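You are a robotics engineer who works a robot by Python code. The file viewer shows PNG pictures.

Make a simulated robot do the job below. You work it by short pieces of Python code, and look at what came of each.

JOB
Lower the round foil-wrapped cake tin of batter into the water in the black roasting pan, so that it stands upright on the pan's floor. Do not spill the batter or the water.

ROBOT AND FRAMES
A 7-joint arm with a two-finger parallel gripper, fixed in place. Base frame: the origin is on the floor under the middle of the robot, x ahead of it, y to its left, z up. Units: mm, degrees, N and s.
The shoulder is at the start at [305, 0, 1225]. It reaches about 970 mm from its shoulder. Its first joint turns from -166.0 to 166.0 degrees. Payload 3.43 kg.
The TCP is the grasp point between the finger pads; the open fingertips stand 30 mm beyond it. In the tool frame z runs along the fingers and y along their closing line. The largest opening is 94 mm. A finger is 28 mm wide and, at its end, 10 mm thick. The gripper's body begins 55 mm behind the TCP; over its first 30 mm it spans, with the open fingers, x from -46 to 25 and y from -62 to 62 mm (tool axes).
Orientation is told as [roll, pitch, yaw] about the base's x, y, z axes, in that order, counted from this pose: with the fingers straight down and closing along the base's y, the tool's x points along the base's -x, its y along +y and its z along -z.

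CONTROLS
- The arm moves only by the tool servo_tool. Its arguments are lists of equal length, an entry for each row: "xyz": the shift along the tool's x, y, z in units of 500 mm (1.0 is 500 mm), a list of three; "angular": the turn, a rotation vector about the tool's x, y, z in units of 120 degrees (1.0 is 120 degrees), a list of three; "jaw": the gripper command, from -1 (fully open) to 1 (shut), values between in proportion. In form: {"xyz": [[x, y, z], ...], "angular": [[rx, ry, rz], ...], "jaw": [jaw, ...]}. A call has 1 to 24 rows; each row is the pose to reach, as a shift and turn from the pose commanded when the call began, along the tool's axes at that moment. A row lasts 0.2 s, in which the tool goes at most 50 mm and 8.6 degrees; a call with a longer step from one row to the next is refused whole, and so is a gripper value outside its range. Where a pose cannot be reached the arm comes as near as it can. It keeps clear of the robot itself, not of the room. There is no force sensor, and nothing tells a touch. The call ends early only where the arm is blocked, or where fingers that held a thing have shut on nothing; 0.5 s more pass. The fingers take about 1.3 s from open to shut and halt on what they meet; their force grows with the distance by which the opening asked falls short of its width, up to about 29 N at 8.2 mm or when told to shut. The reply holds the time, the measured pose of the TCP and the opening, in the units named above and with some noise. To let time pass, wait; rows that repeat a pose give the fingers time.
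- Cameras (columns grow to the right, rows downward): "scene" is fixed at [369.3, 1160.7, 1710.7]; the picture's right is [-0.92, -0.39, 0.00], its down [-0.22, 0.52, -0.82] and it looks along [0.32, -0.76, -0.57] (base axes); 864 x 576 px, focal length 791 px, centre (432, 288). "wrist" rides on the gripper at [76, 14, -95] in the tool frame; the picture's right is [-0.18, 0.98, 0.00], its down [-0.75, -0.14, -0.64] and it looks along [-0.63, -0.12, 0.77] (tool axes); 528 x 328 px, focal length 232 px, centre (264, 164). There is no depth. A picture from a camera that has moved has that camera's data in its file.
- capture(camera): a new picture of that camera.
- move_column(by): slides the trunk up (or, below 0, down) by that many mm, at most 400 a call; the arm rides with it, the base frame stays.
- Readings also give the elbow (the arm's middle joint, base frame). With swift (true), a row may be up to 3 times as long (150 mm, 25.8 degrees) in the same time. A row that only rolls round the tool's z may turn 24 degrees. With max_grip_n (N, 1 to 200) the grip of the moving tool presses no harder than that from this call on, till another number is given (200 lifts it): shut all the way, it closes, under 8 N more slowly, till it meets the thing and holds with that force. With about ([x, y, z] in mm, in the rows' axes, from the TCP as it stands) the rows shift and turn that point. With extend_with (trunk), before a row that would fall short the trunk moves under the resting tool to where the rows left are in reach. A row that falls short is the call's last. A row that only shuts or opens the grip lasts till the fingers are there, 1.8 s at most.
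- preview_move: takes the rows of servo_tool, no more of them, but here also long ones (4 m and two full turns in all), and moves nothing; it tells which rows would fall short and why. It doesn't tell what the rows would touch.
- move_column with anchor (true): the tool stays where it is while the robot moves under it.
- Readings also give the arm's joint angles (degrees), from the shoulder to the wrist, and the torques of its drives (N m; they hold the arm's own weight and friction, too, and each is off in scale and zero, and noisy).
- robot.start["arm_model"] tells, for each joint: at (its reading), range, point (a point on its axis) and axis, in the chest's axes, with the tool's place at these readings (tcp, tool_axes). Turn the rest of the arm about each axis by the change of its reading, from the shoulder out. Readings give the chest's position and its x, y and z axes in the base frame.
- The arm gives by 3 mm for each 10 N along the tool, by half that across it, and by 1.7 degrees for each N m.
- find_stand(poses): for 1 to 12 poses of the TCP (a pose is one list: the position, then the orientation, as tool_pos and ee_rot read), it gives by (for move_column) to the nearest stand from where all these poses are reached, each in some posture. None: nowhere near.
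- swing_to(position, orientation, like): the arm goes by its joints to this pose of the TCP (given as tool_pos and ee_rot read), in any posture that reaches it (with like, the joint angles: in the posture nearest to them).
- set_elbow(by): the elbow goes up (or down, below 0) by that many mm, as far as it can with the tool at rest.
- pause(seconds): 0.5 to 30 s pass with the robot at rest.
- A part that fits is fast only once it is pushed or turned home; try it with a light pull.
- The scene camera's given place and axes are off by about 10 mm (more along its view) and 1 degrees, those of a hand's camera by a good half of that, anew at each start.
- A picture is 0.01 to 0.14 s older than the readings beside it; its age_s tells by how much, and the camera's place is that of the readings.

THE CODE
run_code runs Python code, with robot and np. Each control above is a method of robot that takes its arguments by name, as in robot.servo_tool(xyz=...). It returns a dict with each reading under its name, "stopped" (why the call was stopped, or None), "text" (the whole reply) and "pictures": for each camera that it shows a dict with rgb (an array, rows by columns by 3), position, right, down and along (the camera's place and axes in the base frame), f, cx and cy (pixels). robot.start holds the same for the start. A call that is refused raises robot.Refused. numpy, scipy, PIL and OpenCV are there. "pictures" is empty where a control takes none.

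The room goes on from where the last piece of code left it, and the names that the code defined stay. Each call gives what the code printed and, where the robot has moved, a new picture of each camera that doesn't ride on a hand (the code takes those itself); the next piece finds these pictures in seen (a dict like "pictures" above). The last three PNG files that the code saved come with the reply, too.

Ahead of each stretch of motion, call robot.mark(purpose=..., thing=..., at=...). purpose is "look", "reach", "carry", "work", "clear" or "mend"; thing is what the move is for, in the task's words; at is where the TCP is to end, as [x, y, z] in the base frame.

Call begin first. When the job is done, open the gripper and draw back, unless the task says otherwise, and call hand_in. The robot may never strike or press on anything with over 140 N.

Request:
begin()

```text
The code runs in /workdir/runs/start0.
clock: 0.0
tool_pos: [443.6, 375.3, 1180.3]
ee_rot: [-0.1, 0.1, 0.0]
width: 94.1
joint angles: [-11.6, 101.8, -71.1, 123.5, 110.5, -98.8, 138.6]
joint torques: [2.01, 12.82, 13.24, -2.68, 0.23, 0.37, 0.11]
elbow: [679.9, 116.2, 1319.0]
trunk travel left (down, up): [-340.0, 150.0]
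chest position: [307.2, 0.4, 1222.9]
chest axes: [[1.0, -0.0002, -0.0015], [0.0002, 1.0, -0.0008], [0.0015, 0.0008, 1.0]]
at 0 s; pictures: scene
```

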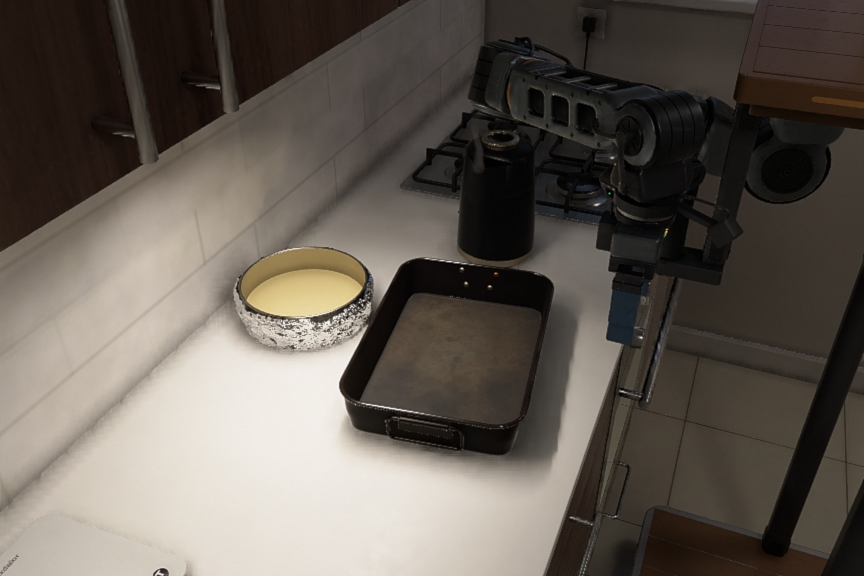

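```python
from PIL import Image
import json
print({k:v for k,v in robot.start.items() if k not in('pictures',)})
s=robot.capture(camera='scene'); w=robot.capture(camera='wrist')
S=s['pictures']['scene']; W=w['pictures']['wrist']
for P in (S,W): print({k:v for k,v in P.items() if k!='rgb'})
Image.fromarray(S['rgb']).save('s0.png')
Image.fromarray(S['rgb']).crop((200,200,600,480)).resize((1600,1120),Image.LANCZOS).save('s0c.png')
Image.fromarray(W['rgb']).resize((1584,984),Image.LANCZOS).save('w0.png')
```

```text
{'stopped': None, 'text': 'clock: 0.0\ntool_pos: [443.6, 375.3, 1180.3]\nee_rot: [-0.1, 0.1, 0.0]\nwidth: 94.1\njoint angles: [-11.6, 101.8, -71.1, 123.5, 110.5, -98.8, 138.6]\njoint torques: [2.01, 12.82, 13.24, -2.68, 0.23, 0.37, 0.11]\nelbow: [679.9, 116.2, 1319.0]\ntrunk travel left (down, up): [-340.0, 150.0]\nchest position: [307.2, 0.4, 1222.9]\nchest axes: [[1.0, -0.0002, -0.0015], [0.0002, 1.0, -0.0008], [0.0015, 0.0008, 1.0]]', 'clock': 0.0, 'tool_pos': [443.6, 375.3, 1180.3], 'ee_rot': [-0.1, 0.1, 0.0], 'width': 94.1, 'joint angles': [-11.6, 101.8, -71.1, 123.5, 110.5, -98.8, 138.6], 'joint torques': [2.01, 12.82, 13.24, -2.68, 0.23, 0.37, 0.11], 'elbow': [679.9, 116.2, 1319.0], 'trunk travel left (down, up)': [-340.0, 150.0], 'chest position': [307.2, 0.4, 1222.9], 'chest axes': [[1.0, -0.0002, -0.0015], [0.0002, 1.0, -0.0008], [0.0015, 0.0008, 1.0]], 'arm_model': {'at': [-11.62, 101.79, -71.07, 123.5, 110.48, -98.76, 138.64], 'range': [[-164.0, 164.0], [-84.0, 124.0], [-147.0, 147.0], [2.0, 147.0], [-164.0, 164.0], [-115.0, 115.0], [-172.0, 172.0]], 'point': [[-1.9, -1.0, 101.3], [-1.8, -1.0, 1.3], [114.0, 22.9, 26.2], [374.3, 114.1, 96.6], [315.1, 214.7, 127.5], [134.8, 373.2, 164.3], [134.9, 373.3, 94.3]], 'axis': [[0.0015, 0.0008, -1.0], [0.2015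, -0.9795, -0.0005], [0.9585, 0.1971, 0.2058], [-0.1252, -0.3575, 0.9255], [-0.7425, 0.6525, 0.1516], [0.6603, 0.751, 0.0014], [0.0014, 0.0006, -1.0]], 'slides': [False, False, False, False, False, False, False], 'tcp': [135.1, 373.3, -40.7], 'tool_axes': [[-1.0, -0.0007, -0.0014], [-0.0007, 1.0, 0.0006], [0.0014, 0.0006, -1.0]]}}
{'position': array([ 369.3, 1160.7, 1710.7]), 'right': array([-0.9217, -0.3879,  0.    ]), 'down': array([-0.2198,  0.5222, -0.824 ]), 'along': array([ 0.3196, -0.7595, -0.5665]), 'f': 791.3, 'cx': 432.0, 'cy': 288.0, 'age_s': 0.06}
{'position': array([ 366.8,  388.3, 1275.7]), 'right': array([ 1.844e-01,  9.829e-01, -3.000e-04]), 'down': array([ 0.755 , -0.1414,  0.6403]), 'along': array([ 0.6293, -0.1183, -0.7681]), 'f': 231.8, 'cx': 264.0, 'cy': 164.0, 'age_s': 0.033}
at 0 s; pictures: s0.png, s0c.png, w0.png
```

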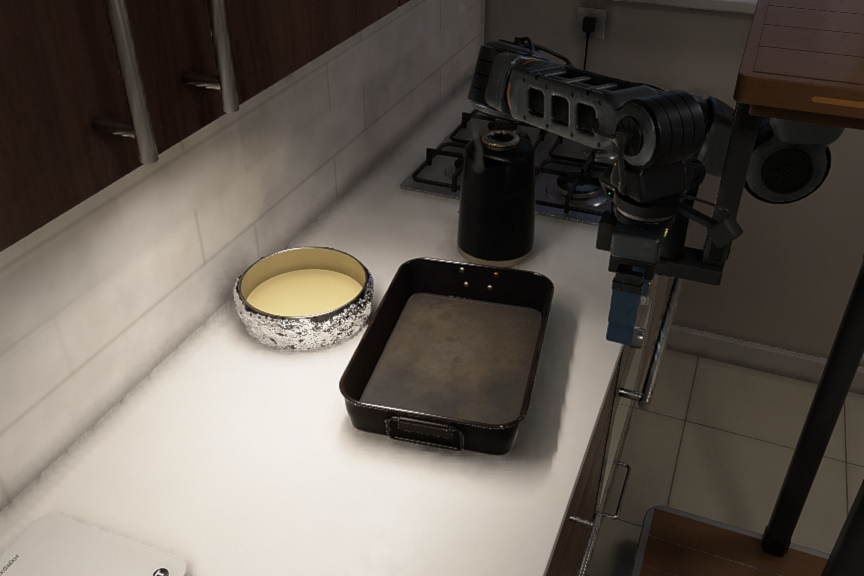

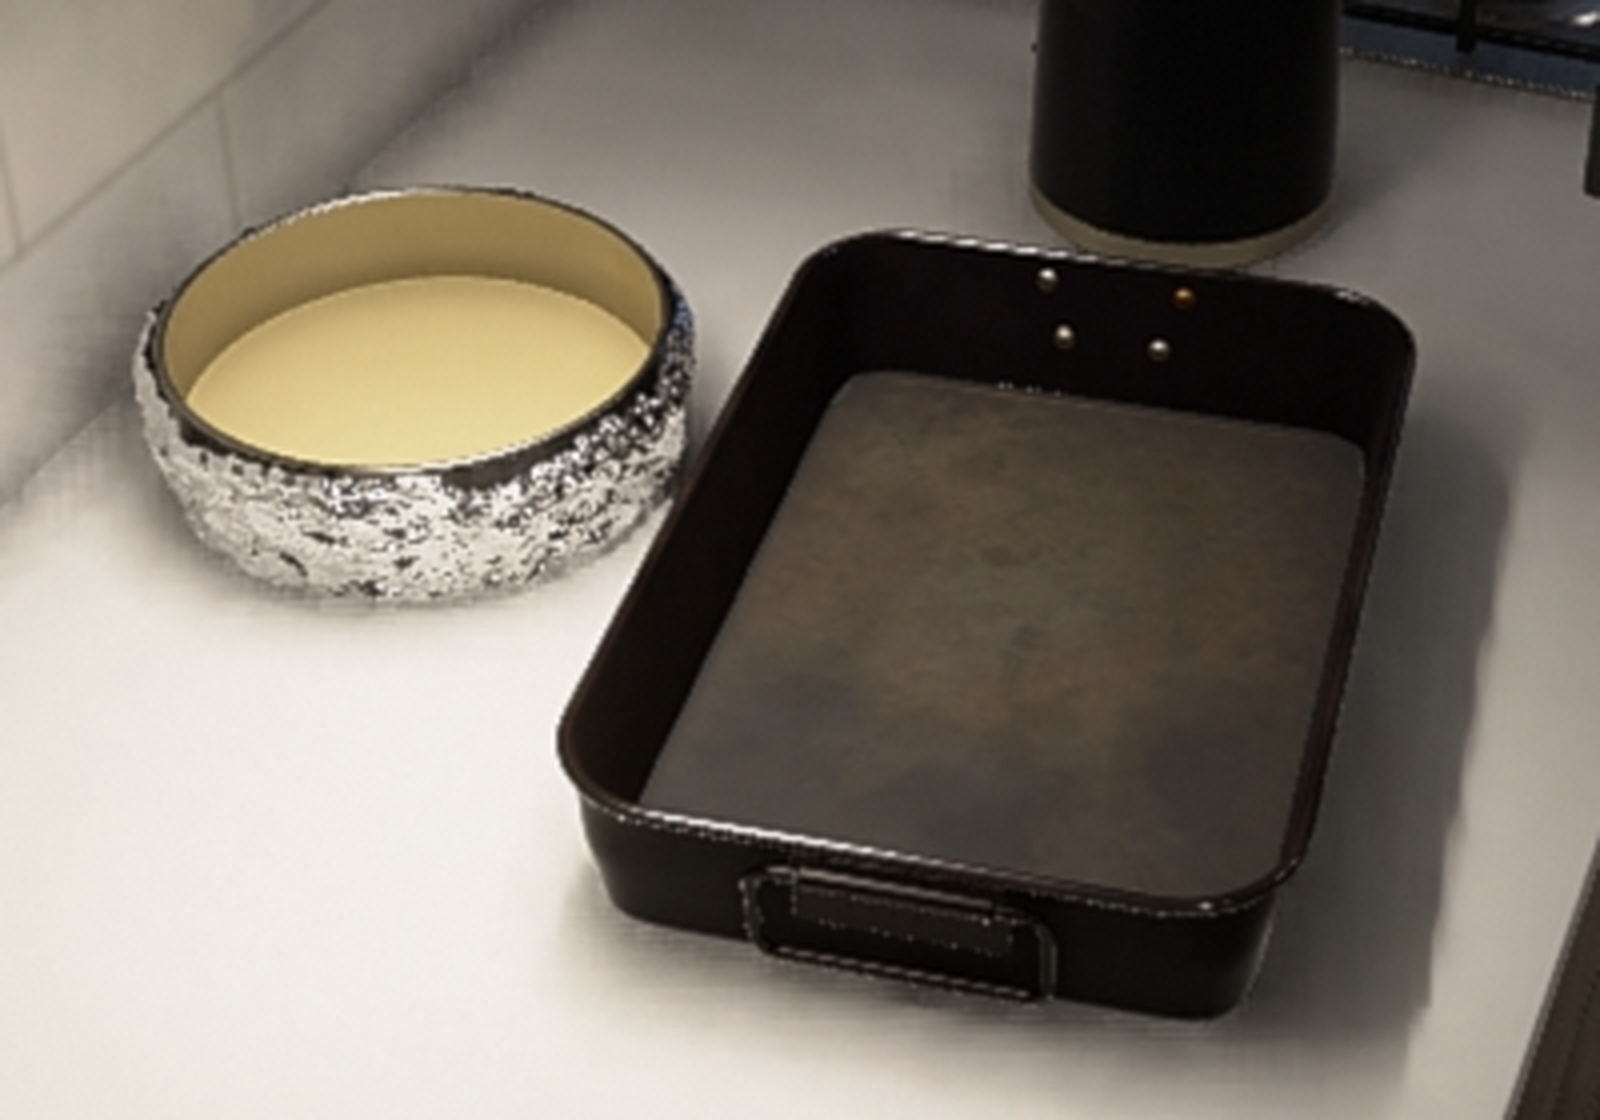

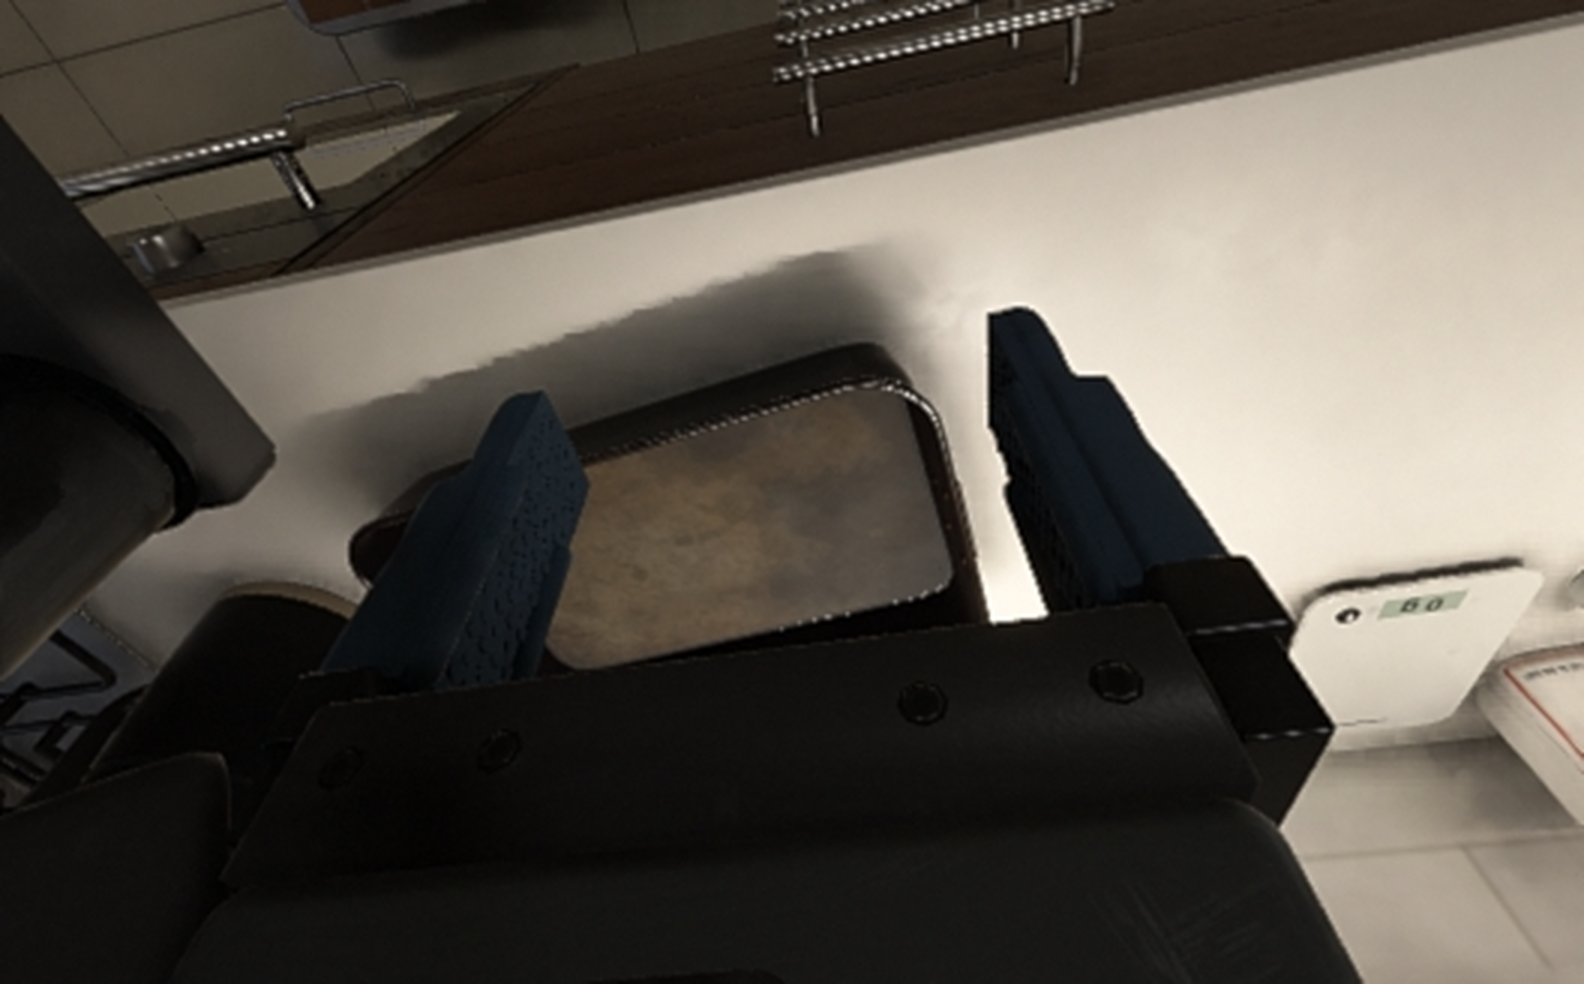

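```python
import cv2
def ray(P,u,v):
    d=np.array(P['along'])+np.array(P['right'])*(u-P['cx'])/P['f']+np.array(P['down'])*(v-P['cy'])/P['f']
    return np.array(P['position'],float),d/np.linalg.norm(d)
def onz(P,u,v,z):
    o,d=ray(P,u,v); return o+d*(z-o[2])/d[2]
def proj(P,X):
    X=np.atleast_2d(X)-np.array(P['position'])
    z=X@np.array(P['along'])
    return np.c_[P['cx']+P['f']*(X@np.array(P['right']))/z,P['cy']+P['f']*(X@np.array(P['down']))/z]
def tri(*obs):
    A=np.zeros((3,3));b=np.zeros(3);R=[]
    for P,u,v in obs:
        o,d=ray(P,u,v);M=np.eye(3)-np.outer(d,d);A+=M;b+=M@o;R.append((o,M))
    X=np.linalg.solve(A,b)
    return X,[float(np.linalg.norm(M@(X-o))) for o,M in R]
def crop(P,box,k,name,gamma=1.0,pts=None,grid=True):
    im=P['rgb'].astype(float)/255
    im=(im**gamma*255).astype(np.uint8)
    x0,y0,x1,y1=box
    c=cv2.resize(im[y0:y1,x0:x1],None,fx=k,fy=k,interpolation=cv2.INTER_CUBIC).copy()
    if grid:
        st=20 if x1-x0>150 else 10
        for x in range((x0//st+1)*st,x1,st):
            X=int((x-x0+.5)*k); cv2.line(c,(X,0),(X,10),(0,255,0),1); cv2.putText(c,str(x),(X-12,22),0,.4,(0,255,0),1)
        for y in range((y0//st+1)*st,y1,st):
            Y=int((y-y0+.5)*k); cv2.line(c,(0,Y),(10,Y),(0,255,0),1); cv2.putText(c,str(y),(12,Y+4),0,.4,(0,255,0),1)
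    if pts is not None:
        for pp,col in pts:
            for u,v in pp:
                if np.isfinite(u) and abs(u)<5000 and abs(v)<5000: cv2.circle(c,(int((u-x0+.5)*k),int((v-y0+.5)*k)),1,col,-1)
    Image.fromarray(c).save(name)
print('scale button',tri((S,161.5,572),(W,1348/3,615/3)))
crop(S,(0,490,240,576),6,'a.png')
crop(S,(320,230,700,576),4,'b.png',0.55)
crop(W,(100,80,380,240),6,'c.png',0.55)
```

```text
scale button (array([885.35539424, 752.09638227, 905.53713068]), [2.67489651264337, 2.6748965126434325])
at 0 s; pictures: a.png, b.png, c.png
```

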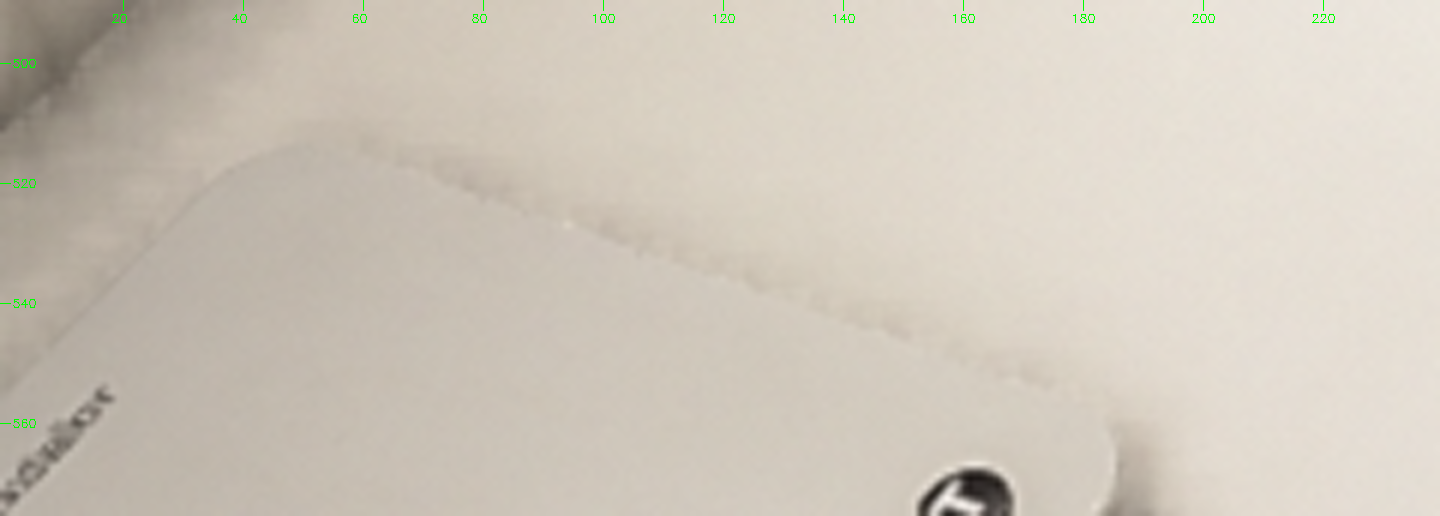

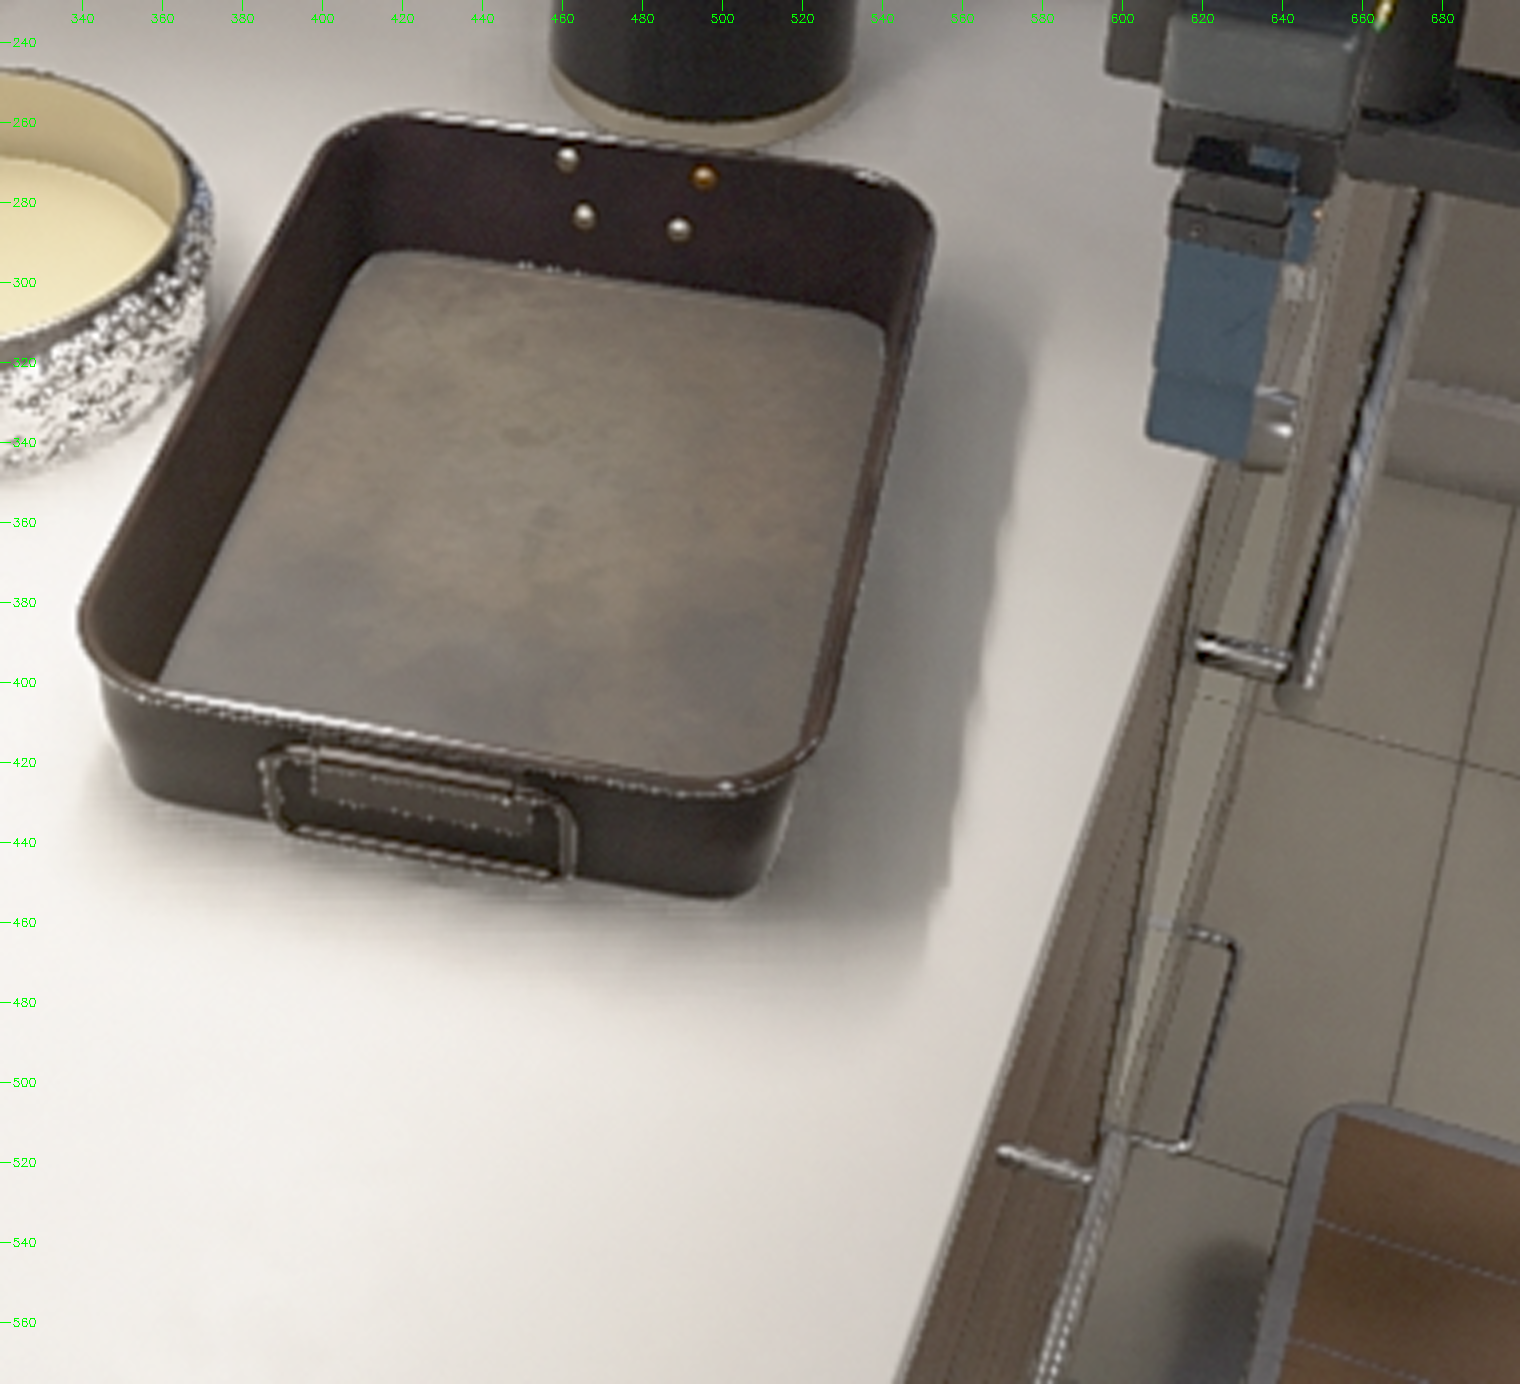

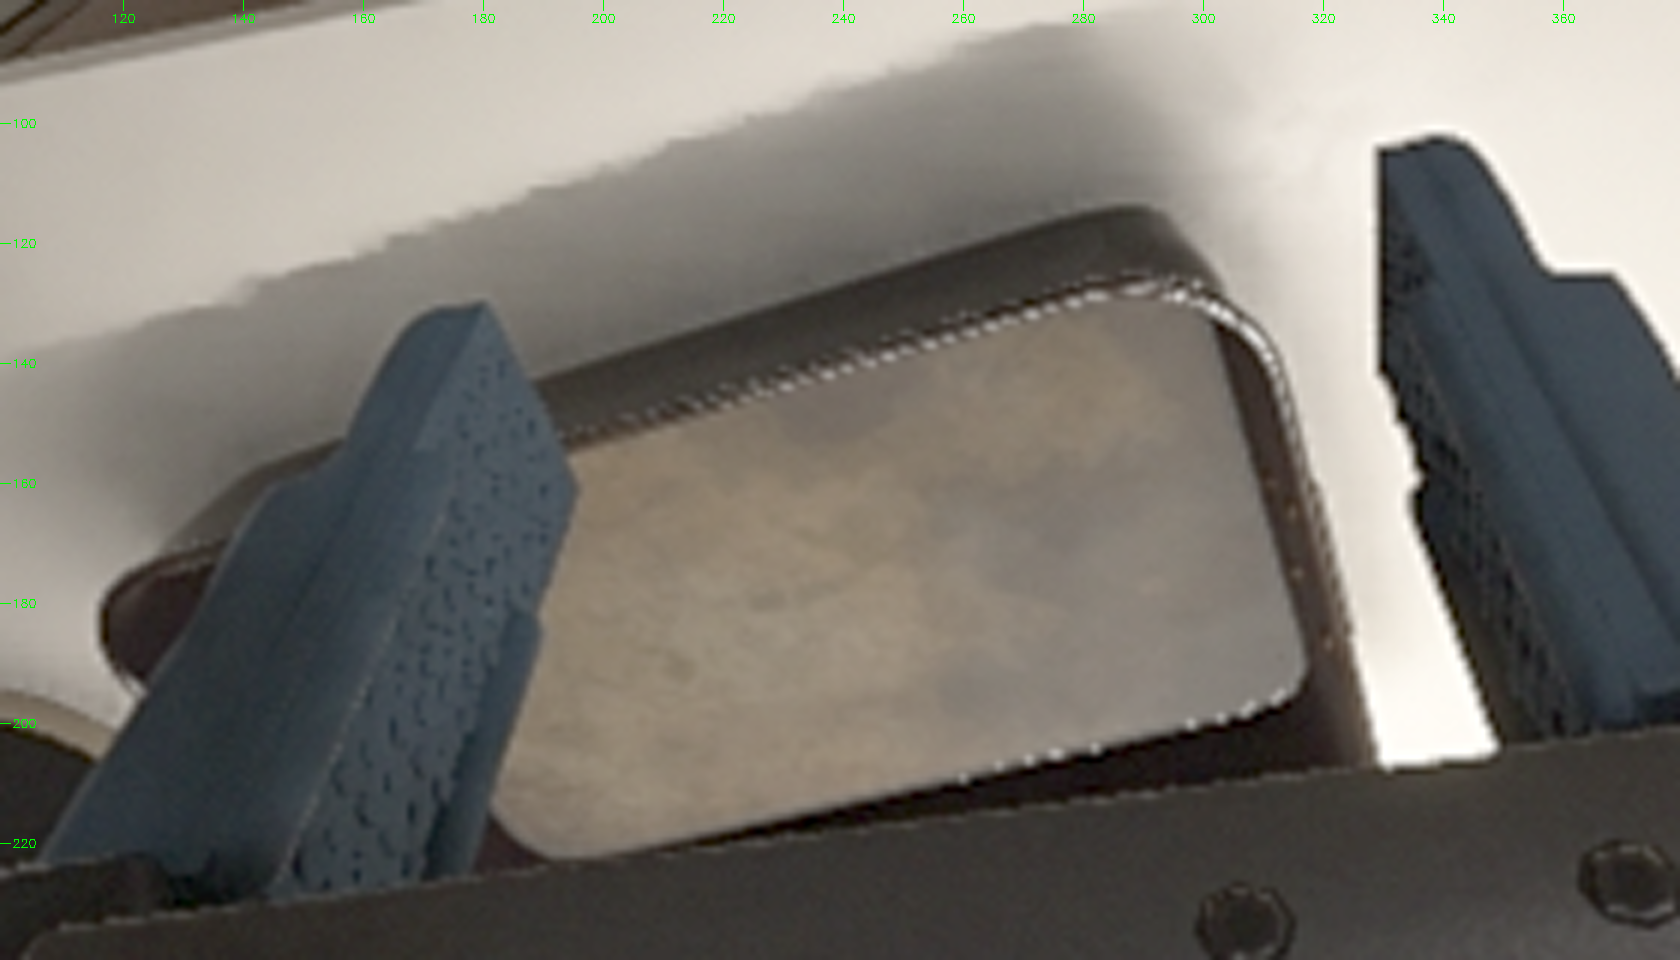

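```python
np.set_printoptions(precision=1,suppress=True)
print(tri((S,162.5,574),(W,1348/3-.33,615/3-.33)))
print(tri((S,449,338),(W,213,190.5)))
print(tri((S,455,359),(W,228,179.5)))
# finger tips
print('tip',proj(S,np.array([[443.6+14,375.3+57,1150.3],[443.6-14,375.3+57,1150.3],[443.6+14,375.3+47,1150.3],[443.6-14,375.3+47,1150.3]])))
print('tipW',proj(W,np.array([[443.6+14,375.3+47,1150.3],[443.6-14,375.3+47,1150.3],[443.6+14,375.3-47,1150.3],[443.6-14,375.3-47,1150.3]])))
for z in (880,900,920):
    print(z,'edge S',onz(S,621,347,z),onz(S,543,575,z),'W',onz(W,55,102.5,z),onz(W,527,8.5,z))
crop(S,(220,230,390,365),9,'a.png',0.9)
```

```text
(array([884.7, 752.3, 903.8]), [1.681363915005326, 1.6813639150053346])
(array([745.1, 191.3, 890.9]), [3.539720927992893, 3.5397209279929167])
(array([716.2, 237.5, 890.8]), [3.057337579842652, 3.057337579842713])
tip [[609.1 342.6]
 [633.8 348.6]
 [611.  337.6]
 [635.5 343.5]]
tipW [[341.9 138.3]
 [343.2  97.7]
 [203.1 159.3]
 [187.2 124.4]]
880 edge S [479.2  84.9 880. ] [475.5 561.2 880. ] W [477.7 -19.8 880. ] [476.5 748.9 880. ]
900 edge S [476.5 110.8 900. ] [472.9 575.6 900. ] W [472.1   0.9 900. ] [470.9 730.7 900. ]
920 edge S [473.9 136.7 920. ] [470.3 590.1 920. ] W [466.5  21.5 920. ] [465.4 712.5 920. ]
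at 0 s; pictures: a.png
```

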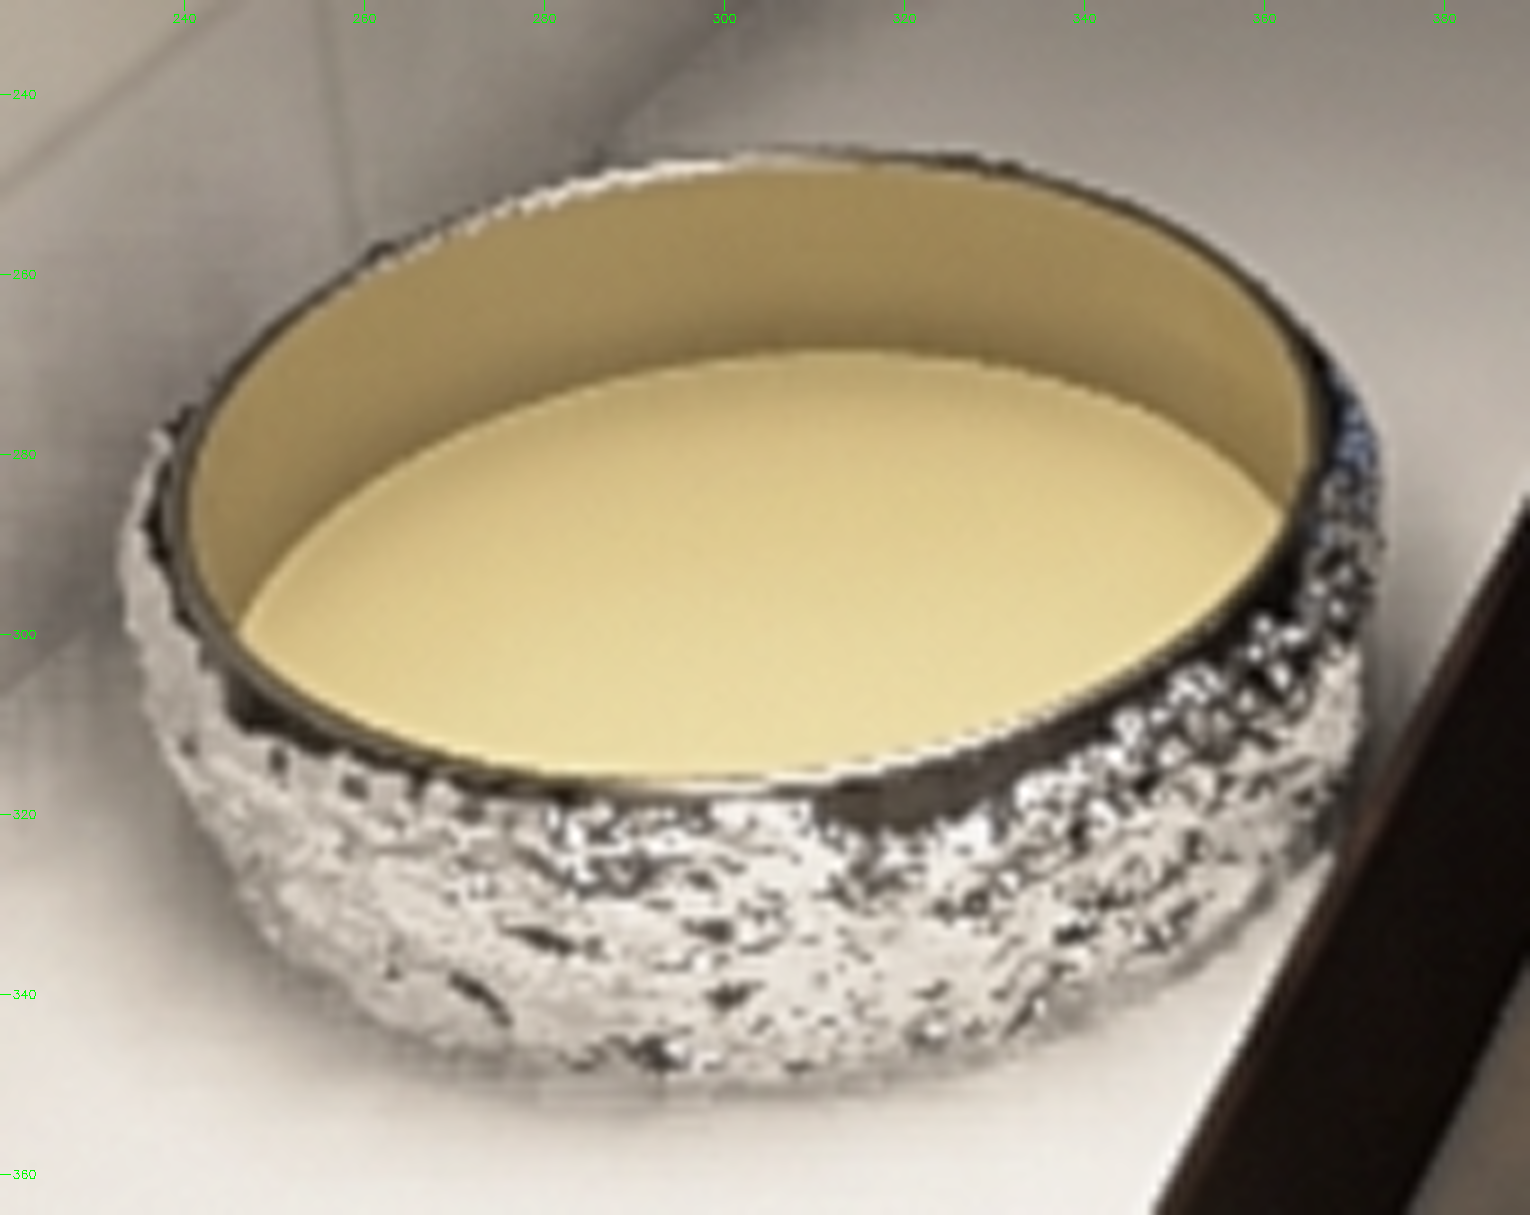

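```python
from scipy.optimize import least_squares
def cp(pts,x0,y0,k): return np.array(pts)/k+np.array([x0,y0])-.5
rim=cp([(188,510),(215,420),(300,335),(400,265),(550,205),(700,175),(830,167),(1000,180),(1150,230),(1260,315),(1307,430),(1285,515),(1200,612),(1080,690),(900,750),(700,777),(550,772),(400,740),(300,690),(240,635)],220,230,9)
bat=cp([(245,630),(320,545),(420,470),(550,400),(700,360),(850,348),(1000,365),(1150,415),(1280,510)],220,230,9)
bot=cp([(280,945),(400,1025),(550,1070),(720,1085),(900,1068),(1050,1025),(1200,950),(1320,860)],220,230,9)
def fitc(P,pp,z):
    X=np.array([onz(P,u,v,z) for u,v in pp])[:,:2]
    r=least_squares(lambda p:np.linalg.norm(X-p[:2],axis=1)-p[2],[*X.mean(0),100]);return r.x,np.std(r.fun)
for z in (940,950,955,960,970): print('rim',z,fitc(S,rim,z))
for z in (900,905,910,915,920): print('bat',z,fitc(S,bat,z))
for z in (880,885,890): print('bot',z,fitc(S,bot,z))
panS=cp([(80,620),(100,560),(200,370),(315,155),(350,122),(410,110),(600,132),(850,165),(915,190),(935,235),(880,500),(830,720),(800,770),(730,795),(450,750),(170,705),(105,680)],320,230,4)
for z in (950,960):
    print(np.array([onz(S,u,v,z) for u,v in panS]))
panW=cp([(100,625),(125,575),(210,545),(600,420),(900,335),(1130,275),(1220,290),(1280,360),(1330,540),(1378,760)],100,80,6)
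for z in (950,960):
    print(np.array([onz(W,u,v,z) for u,v in panW]))
print('wall',[onz(S,u,v,885) for u,v in [(0,510),(220,308),(340,198)]])
print('kettle',[onz(S,u,v,885) for u,v in [(458,252),(495,267),(532,255)]])
```

```text
rim 940 (array([1021. ,  191.6,  106.3]), np.float64(0.898787944969166))
rim 950 (array([1012.6,  204.2,  105. ]), np.float64(0.8871259760452214))
rim 955 (array([1008.3,  210.5,  104.3]), np.float64(0.8812949915832389))
rim 960 (array([1004.1,  216.8,  103.6]), np.float64(0.8754640071212636))
rim 970 (array([995.7, 229.3, 102.2]), np.float64(0.8638020381972924))
bat 900 (array([1015.2,  196.7,  104.5]), np.float64(1.4804083292880306))
bat 905 (array([1011.2,  202.7,  103.9]), np.float64(1.47127789676499))
bat 910 (array([1007.2,  208.6,  103.2]), np.float64(1.4621474642419259))
bat 915 (array([1003.2,  214.6,  102.6]), np.float64(1.4530170317188815))
bat 920 (array([999.2, 220.5, 101.9]), np.float64(1.4438865991958345))
bot 880 (array([1016.3,  193.3,  116.1]), np.float64(0.6681767877253288))
bot 885 (array([1012.4,  199.1,  115.4]), np.float64(0.6641550182073456))
bot 890 (array([1008.6,  205. ,  114.7]), np.float64(0.6601332486893039))
[[826.1 418.8 950. ]
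 [835.1 386.6 950. ]
 [853.3 267.9 950. ]
 [877.  107.3 950. ]
 [874.   76.7 950. ]
 [853.2  57.1 950. ]
 [768.   41.1 950. ]
 [657.6  23.7 950. ]
 [625.9  31.7 950. ]
 [608.6  61.8 950. ]
 [579.8 241.4 950. ]
 [561.6 363.9 950. ]
 [563.7 391.5 950. ]
 [581.9 412.  950. ]
 [677.3 428.7 950. ]
 [776.  446.  950. ]
 [802.9 443.4 950. ]]
[[820.1 428.6 960. ]
 [829.  396.8 960. ]
 [846.9 279.6 960. ]
 [870.4 121.2 960. ]
 [867.3  90.9 960. ]
 [846.9  71.6 960. ]
 [762.8  55.8 960. ]
 [653.8  38.6 960. ]
 [622.6  46.6 960. ]
 [605.5  76.2 960. ]
 [577.  253.5 960. ]
 [559.1 374.4 960. ]
 [561.2 401.6 960. ]
 [579.1 421.9 960. ]
 [673.3 438.3 960. ]
 [770.7 455.4 960. ]
 [797.2 452.9 960. ]]
[[629.6  42.7 950. ]
 [610.8  63.6 950. ]
 [604.2  97.  950. ]
 [580.7 233.9 950. ]
 [568.4 325.9 950. ]
 [561.2 390.7 950. ]
 [570.3 414.  950. ]
 [596.1 428.7 950. ]
 [666.4 440.5 950. ]
 [775.8 454.4 950. ]]
[[621.5  53.3 960. ]
 [603.3  73.5 960. ]
 [596.9 105.9 960. ]
 [574.2 238.7 960. ]
 [562.2 327.8 960. ]
 [555.3 390.6 960. ]
 [564.1 413.2 960. ]
 [589.  427.5 960. ]
 [657.2 438.9 960. ]
 [763.3 452.4 960. ]]
wall [array([1157.2,  745.4,  885. ]), array([1158. ,  257.6,  885. ]), array([1158.3, -190.7,  885. ])]
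kettle [array([836.5, -81.7, 885. ]), array([751.4, -58.6, 885. ]), array([ 698.7, -127.6,  885. ])]
at 0 s; pictures: none, as the robot has not moved
```

```python
from scipy.spatial.transform import Rotation as Rot
R0=np.diag([-1.,1,-1])
def RR(rpy): return Rot.from_euler('xyz',rpy,degrees=True).as_matrix()@R0
cmd={'p':np.array([443.6,375.3,1180.3]),'rpy':np.array([0.,0,0]),'jaw':-1.0}
def jw(w): return float(np.clip(1-2*w/94,-1,1))
def rows(path):
    Rc=RR(cmd['rpy']); xyz=[];ang=[];jaw=[]
    for p,rpy,j in path:
        xyz.append((Rc.T@(np.array(p)-cmd['p'])/500).tolist())
        ang.append((Rot.from_matrix(Rc.T@RR(rpy)).as_rotvec(degrees=True)/120).tolist())
        jaw.append(float(j))
    return dict(xyz=xyz,angular=ang,jaw=jaw)
log=[]
def go(path,**k):
    r=robot.servo_tool(**rows(path),**k)
    cmd['p']=np.array(path[-1][0],float);cmd['rpy']=np.array(path[-1][1],float);cmd['jaw']=path[-1][2]
    print(r['text']);print('stopped',r['stopped'],'cmd',cmd);log.append(r);return r
def ease(n): 
    t=np.arange(1,n+1)/n; return .5-.5*np.cos(np.pi*t)
def line(p,rpy,j,n):
    return [(cmd['p']+(np.array(p)-cmd['p'])*s,cmd['rpy']+(np.array(rpy)-cmd['rpy'])*s,cmd['jaw']+(j-cmd['jaw'])*s) for s in ease(n)]
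path=[((570,355,1150),(0,0,8),-1),((948,296,1030),(0,0,35),0),((948,296,945),(0,0,35),0),((948,296,1060),(0,0,35),0),((658,323,1060),(0,0,35),0),((658,323,947),(0,0,35),0)]
for n in (2,3,4,6):
    print(robot.preview_move(**rows(path[:n]))['text'])
print(w['text'])
```

```text
every row is in reach
every row is in reach
every row is in reach
every row is in reach
taken
at 0 s; pictures: scene
```

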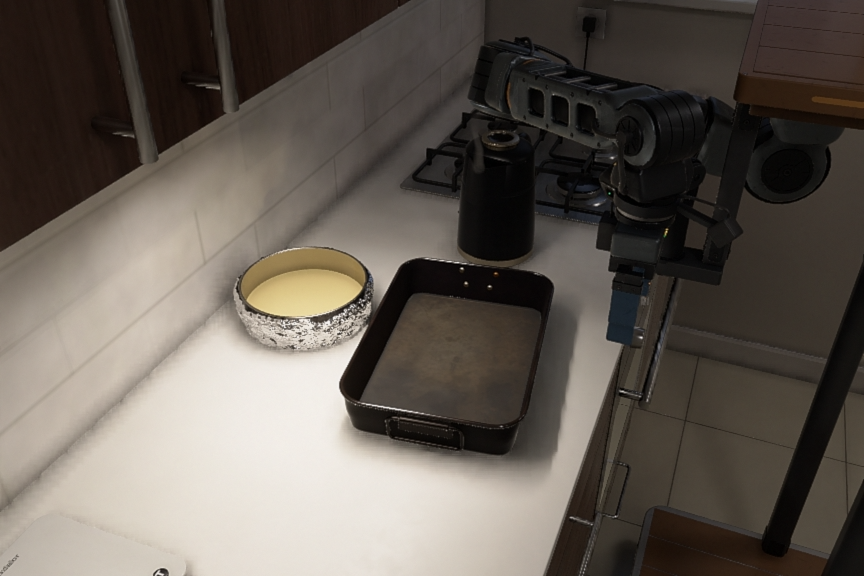

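```python
robot.mark(purpose='reach',thing='cake tin',at=[948,296,945])
r1=go(line((600,351,1140),(0,0,10),-1,6))
W1=robot.capture(camera='wrist')['pictures']['wrist']; S1=robot.capture(camera='scene')['pictures']['scene']
r2=go(line((945,297,1030),(0,0,35),jw(56),13))
W2=robot.capture(camera='wrist')['pictures']['wrist']; S2=robot.capture(camera='scene')['pictures']['scene']
crop(W1,(0,0,528,328),3,'w1.png',0.7);crop(W2,(0,0,528,328),3,'w2.png',0.8)
```

```text
clock: 2.2
tool_pos: [598.7, 352.7, 1143.4]
ee_rot: [0.0, 0.0, 9.8]
width: 94.1
joint angles: [3.1, 96.5, -75.7, 115.4, 102.1, -99.9, 104.5]
joint torques: [1.32, 14.45, 14.45, -1.51, 0.23, 0.28, 0.09]
elbow: [705.6, 15.8, 1280.0]
joints allow a turn about the tool's z of: [70.0, -270.0]
trunk travel left (down, up): [-340.0, 150.0]
chest position: [307.6, 0.9, 1222.6]
chest axes: [[1.0, -0.0001, -0.0016], [0.0001, 1.0, -0.0006], [0.0016, 0.0006, 1.0]]
stopped None cmd {'p': array([ 600.,  351., 1140.]), 'rpy': array([ 0.,  0., 10.]), 'jaw': np.float64(-1.0)}
clock: 5.5
tool_pos: [942.6, 297.1, 1031.8]
ee_rot: [0.2, 0.3, 35.3]
width: 55.3
joint angles: [2.3, 88.2, -84.8, 58.1, 85.9, -93.6, 20.4]
joint torques: [2.21, 20.68, 12.83, 0.21, 0.29, 0.3, 0.06]
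elbow: [709.6, 22.0, 1221.0]
joints allow a turn about the tool's z of: [150.0, -190.0]
trunk travel left (down, up): [-340.0, 150.0]
chest position: [306.5, -0.6, 1227.8]
chest axes: [[1.0, 0.0001, -0.0018], [-0.0001, 1.0, -0.0005], [0.0018, 0.0005, 1.0]]
stopped None cmd {'p': array([ 945.,  297., 1030.]), 'rpy': array([ 0.,  0., 35.]), 'jaw': np.float64(-0.1914893617021276)}
at 5 s; pictures: scene, w1.png, w2.png
```

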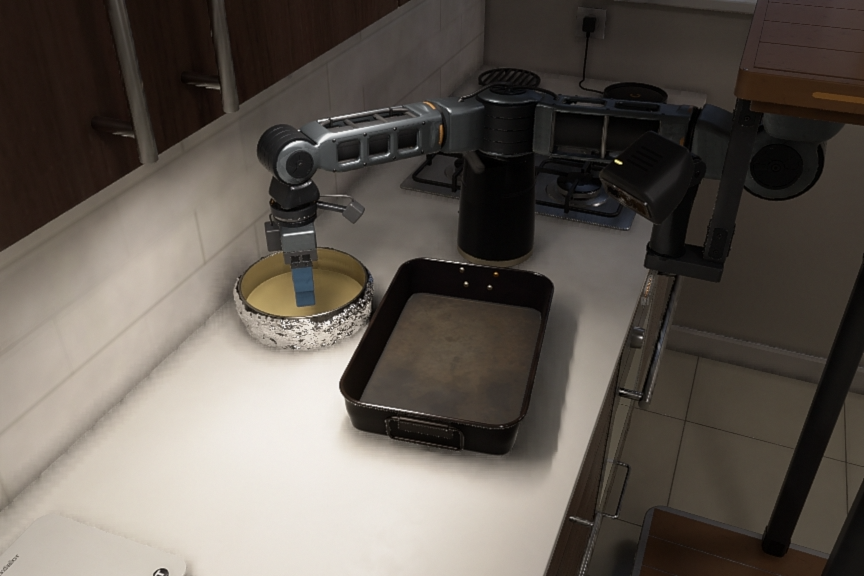

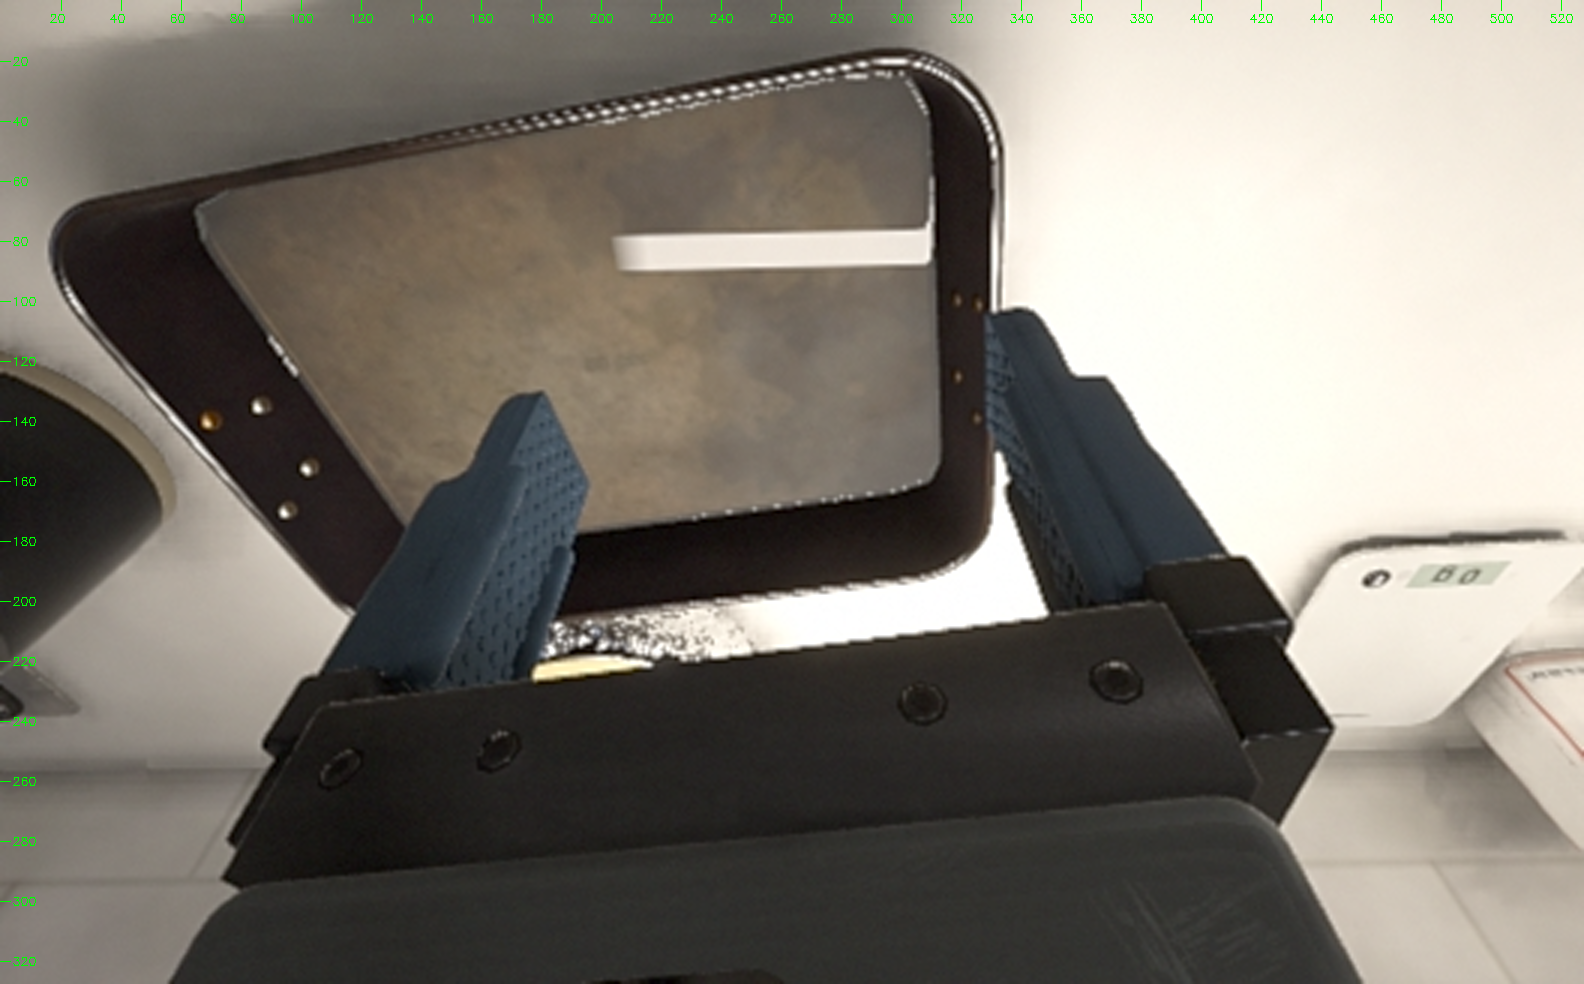

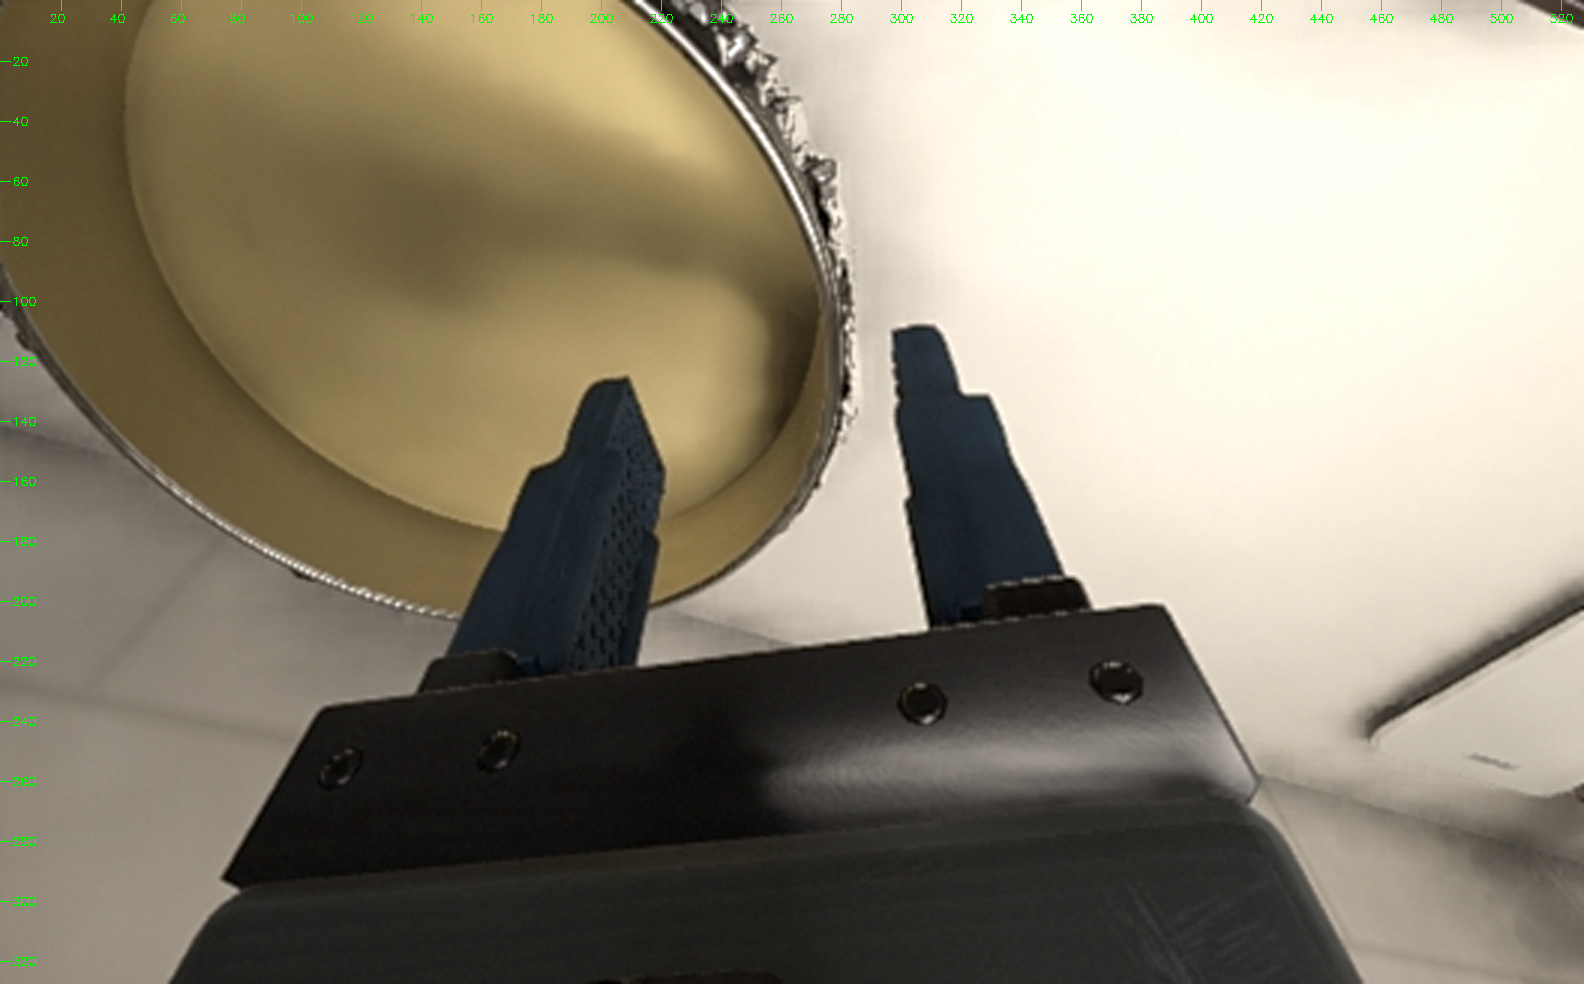

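```python
print(proj(S1,np.array([[598.7,400,1113]])))
crop(S2,(260,240,350,330),10,'a.png',0.7)
u,v=proj(S1,np.array([[590,400,1113]]))[0].astype(int)
crop(S1,(u-45,v-70,u+45,v+20),10,'b.png',0.55);print(u-45,v-70)
crop(S,(580,270,670,360),10,'c.png',0.55)
```

```text
[[498.9 323.9]]
460 255
at 5 s; pictures: a.png, b.png, c.png
```

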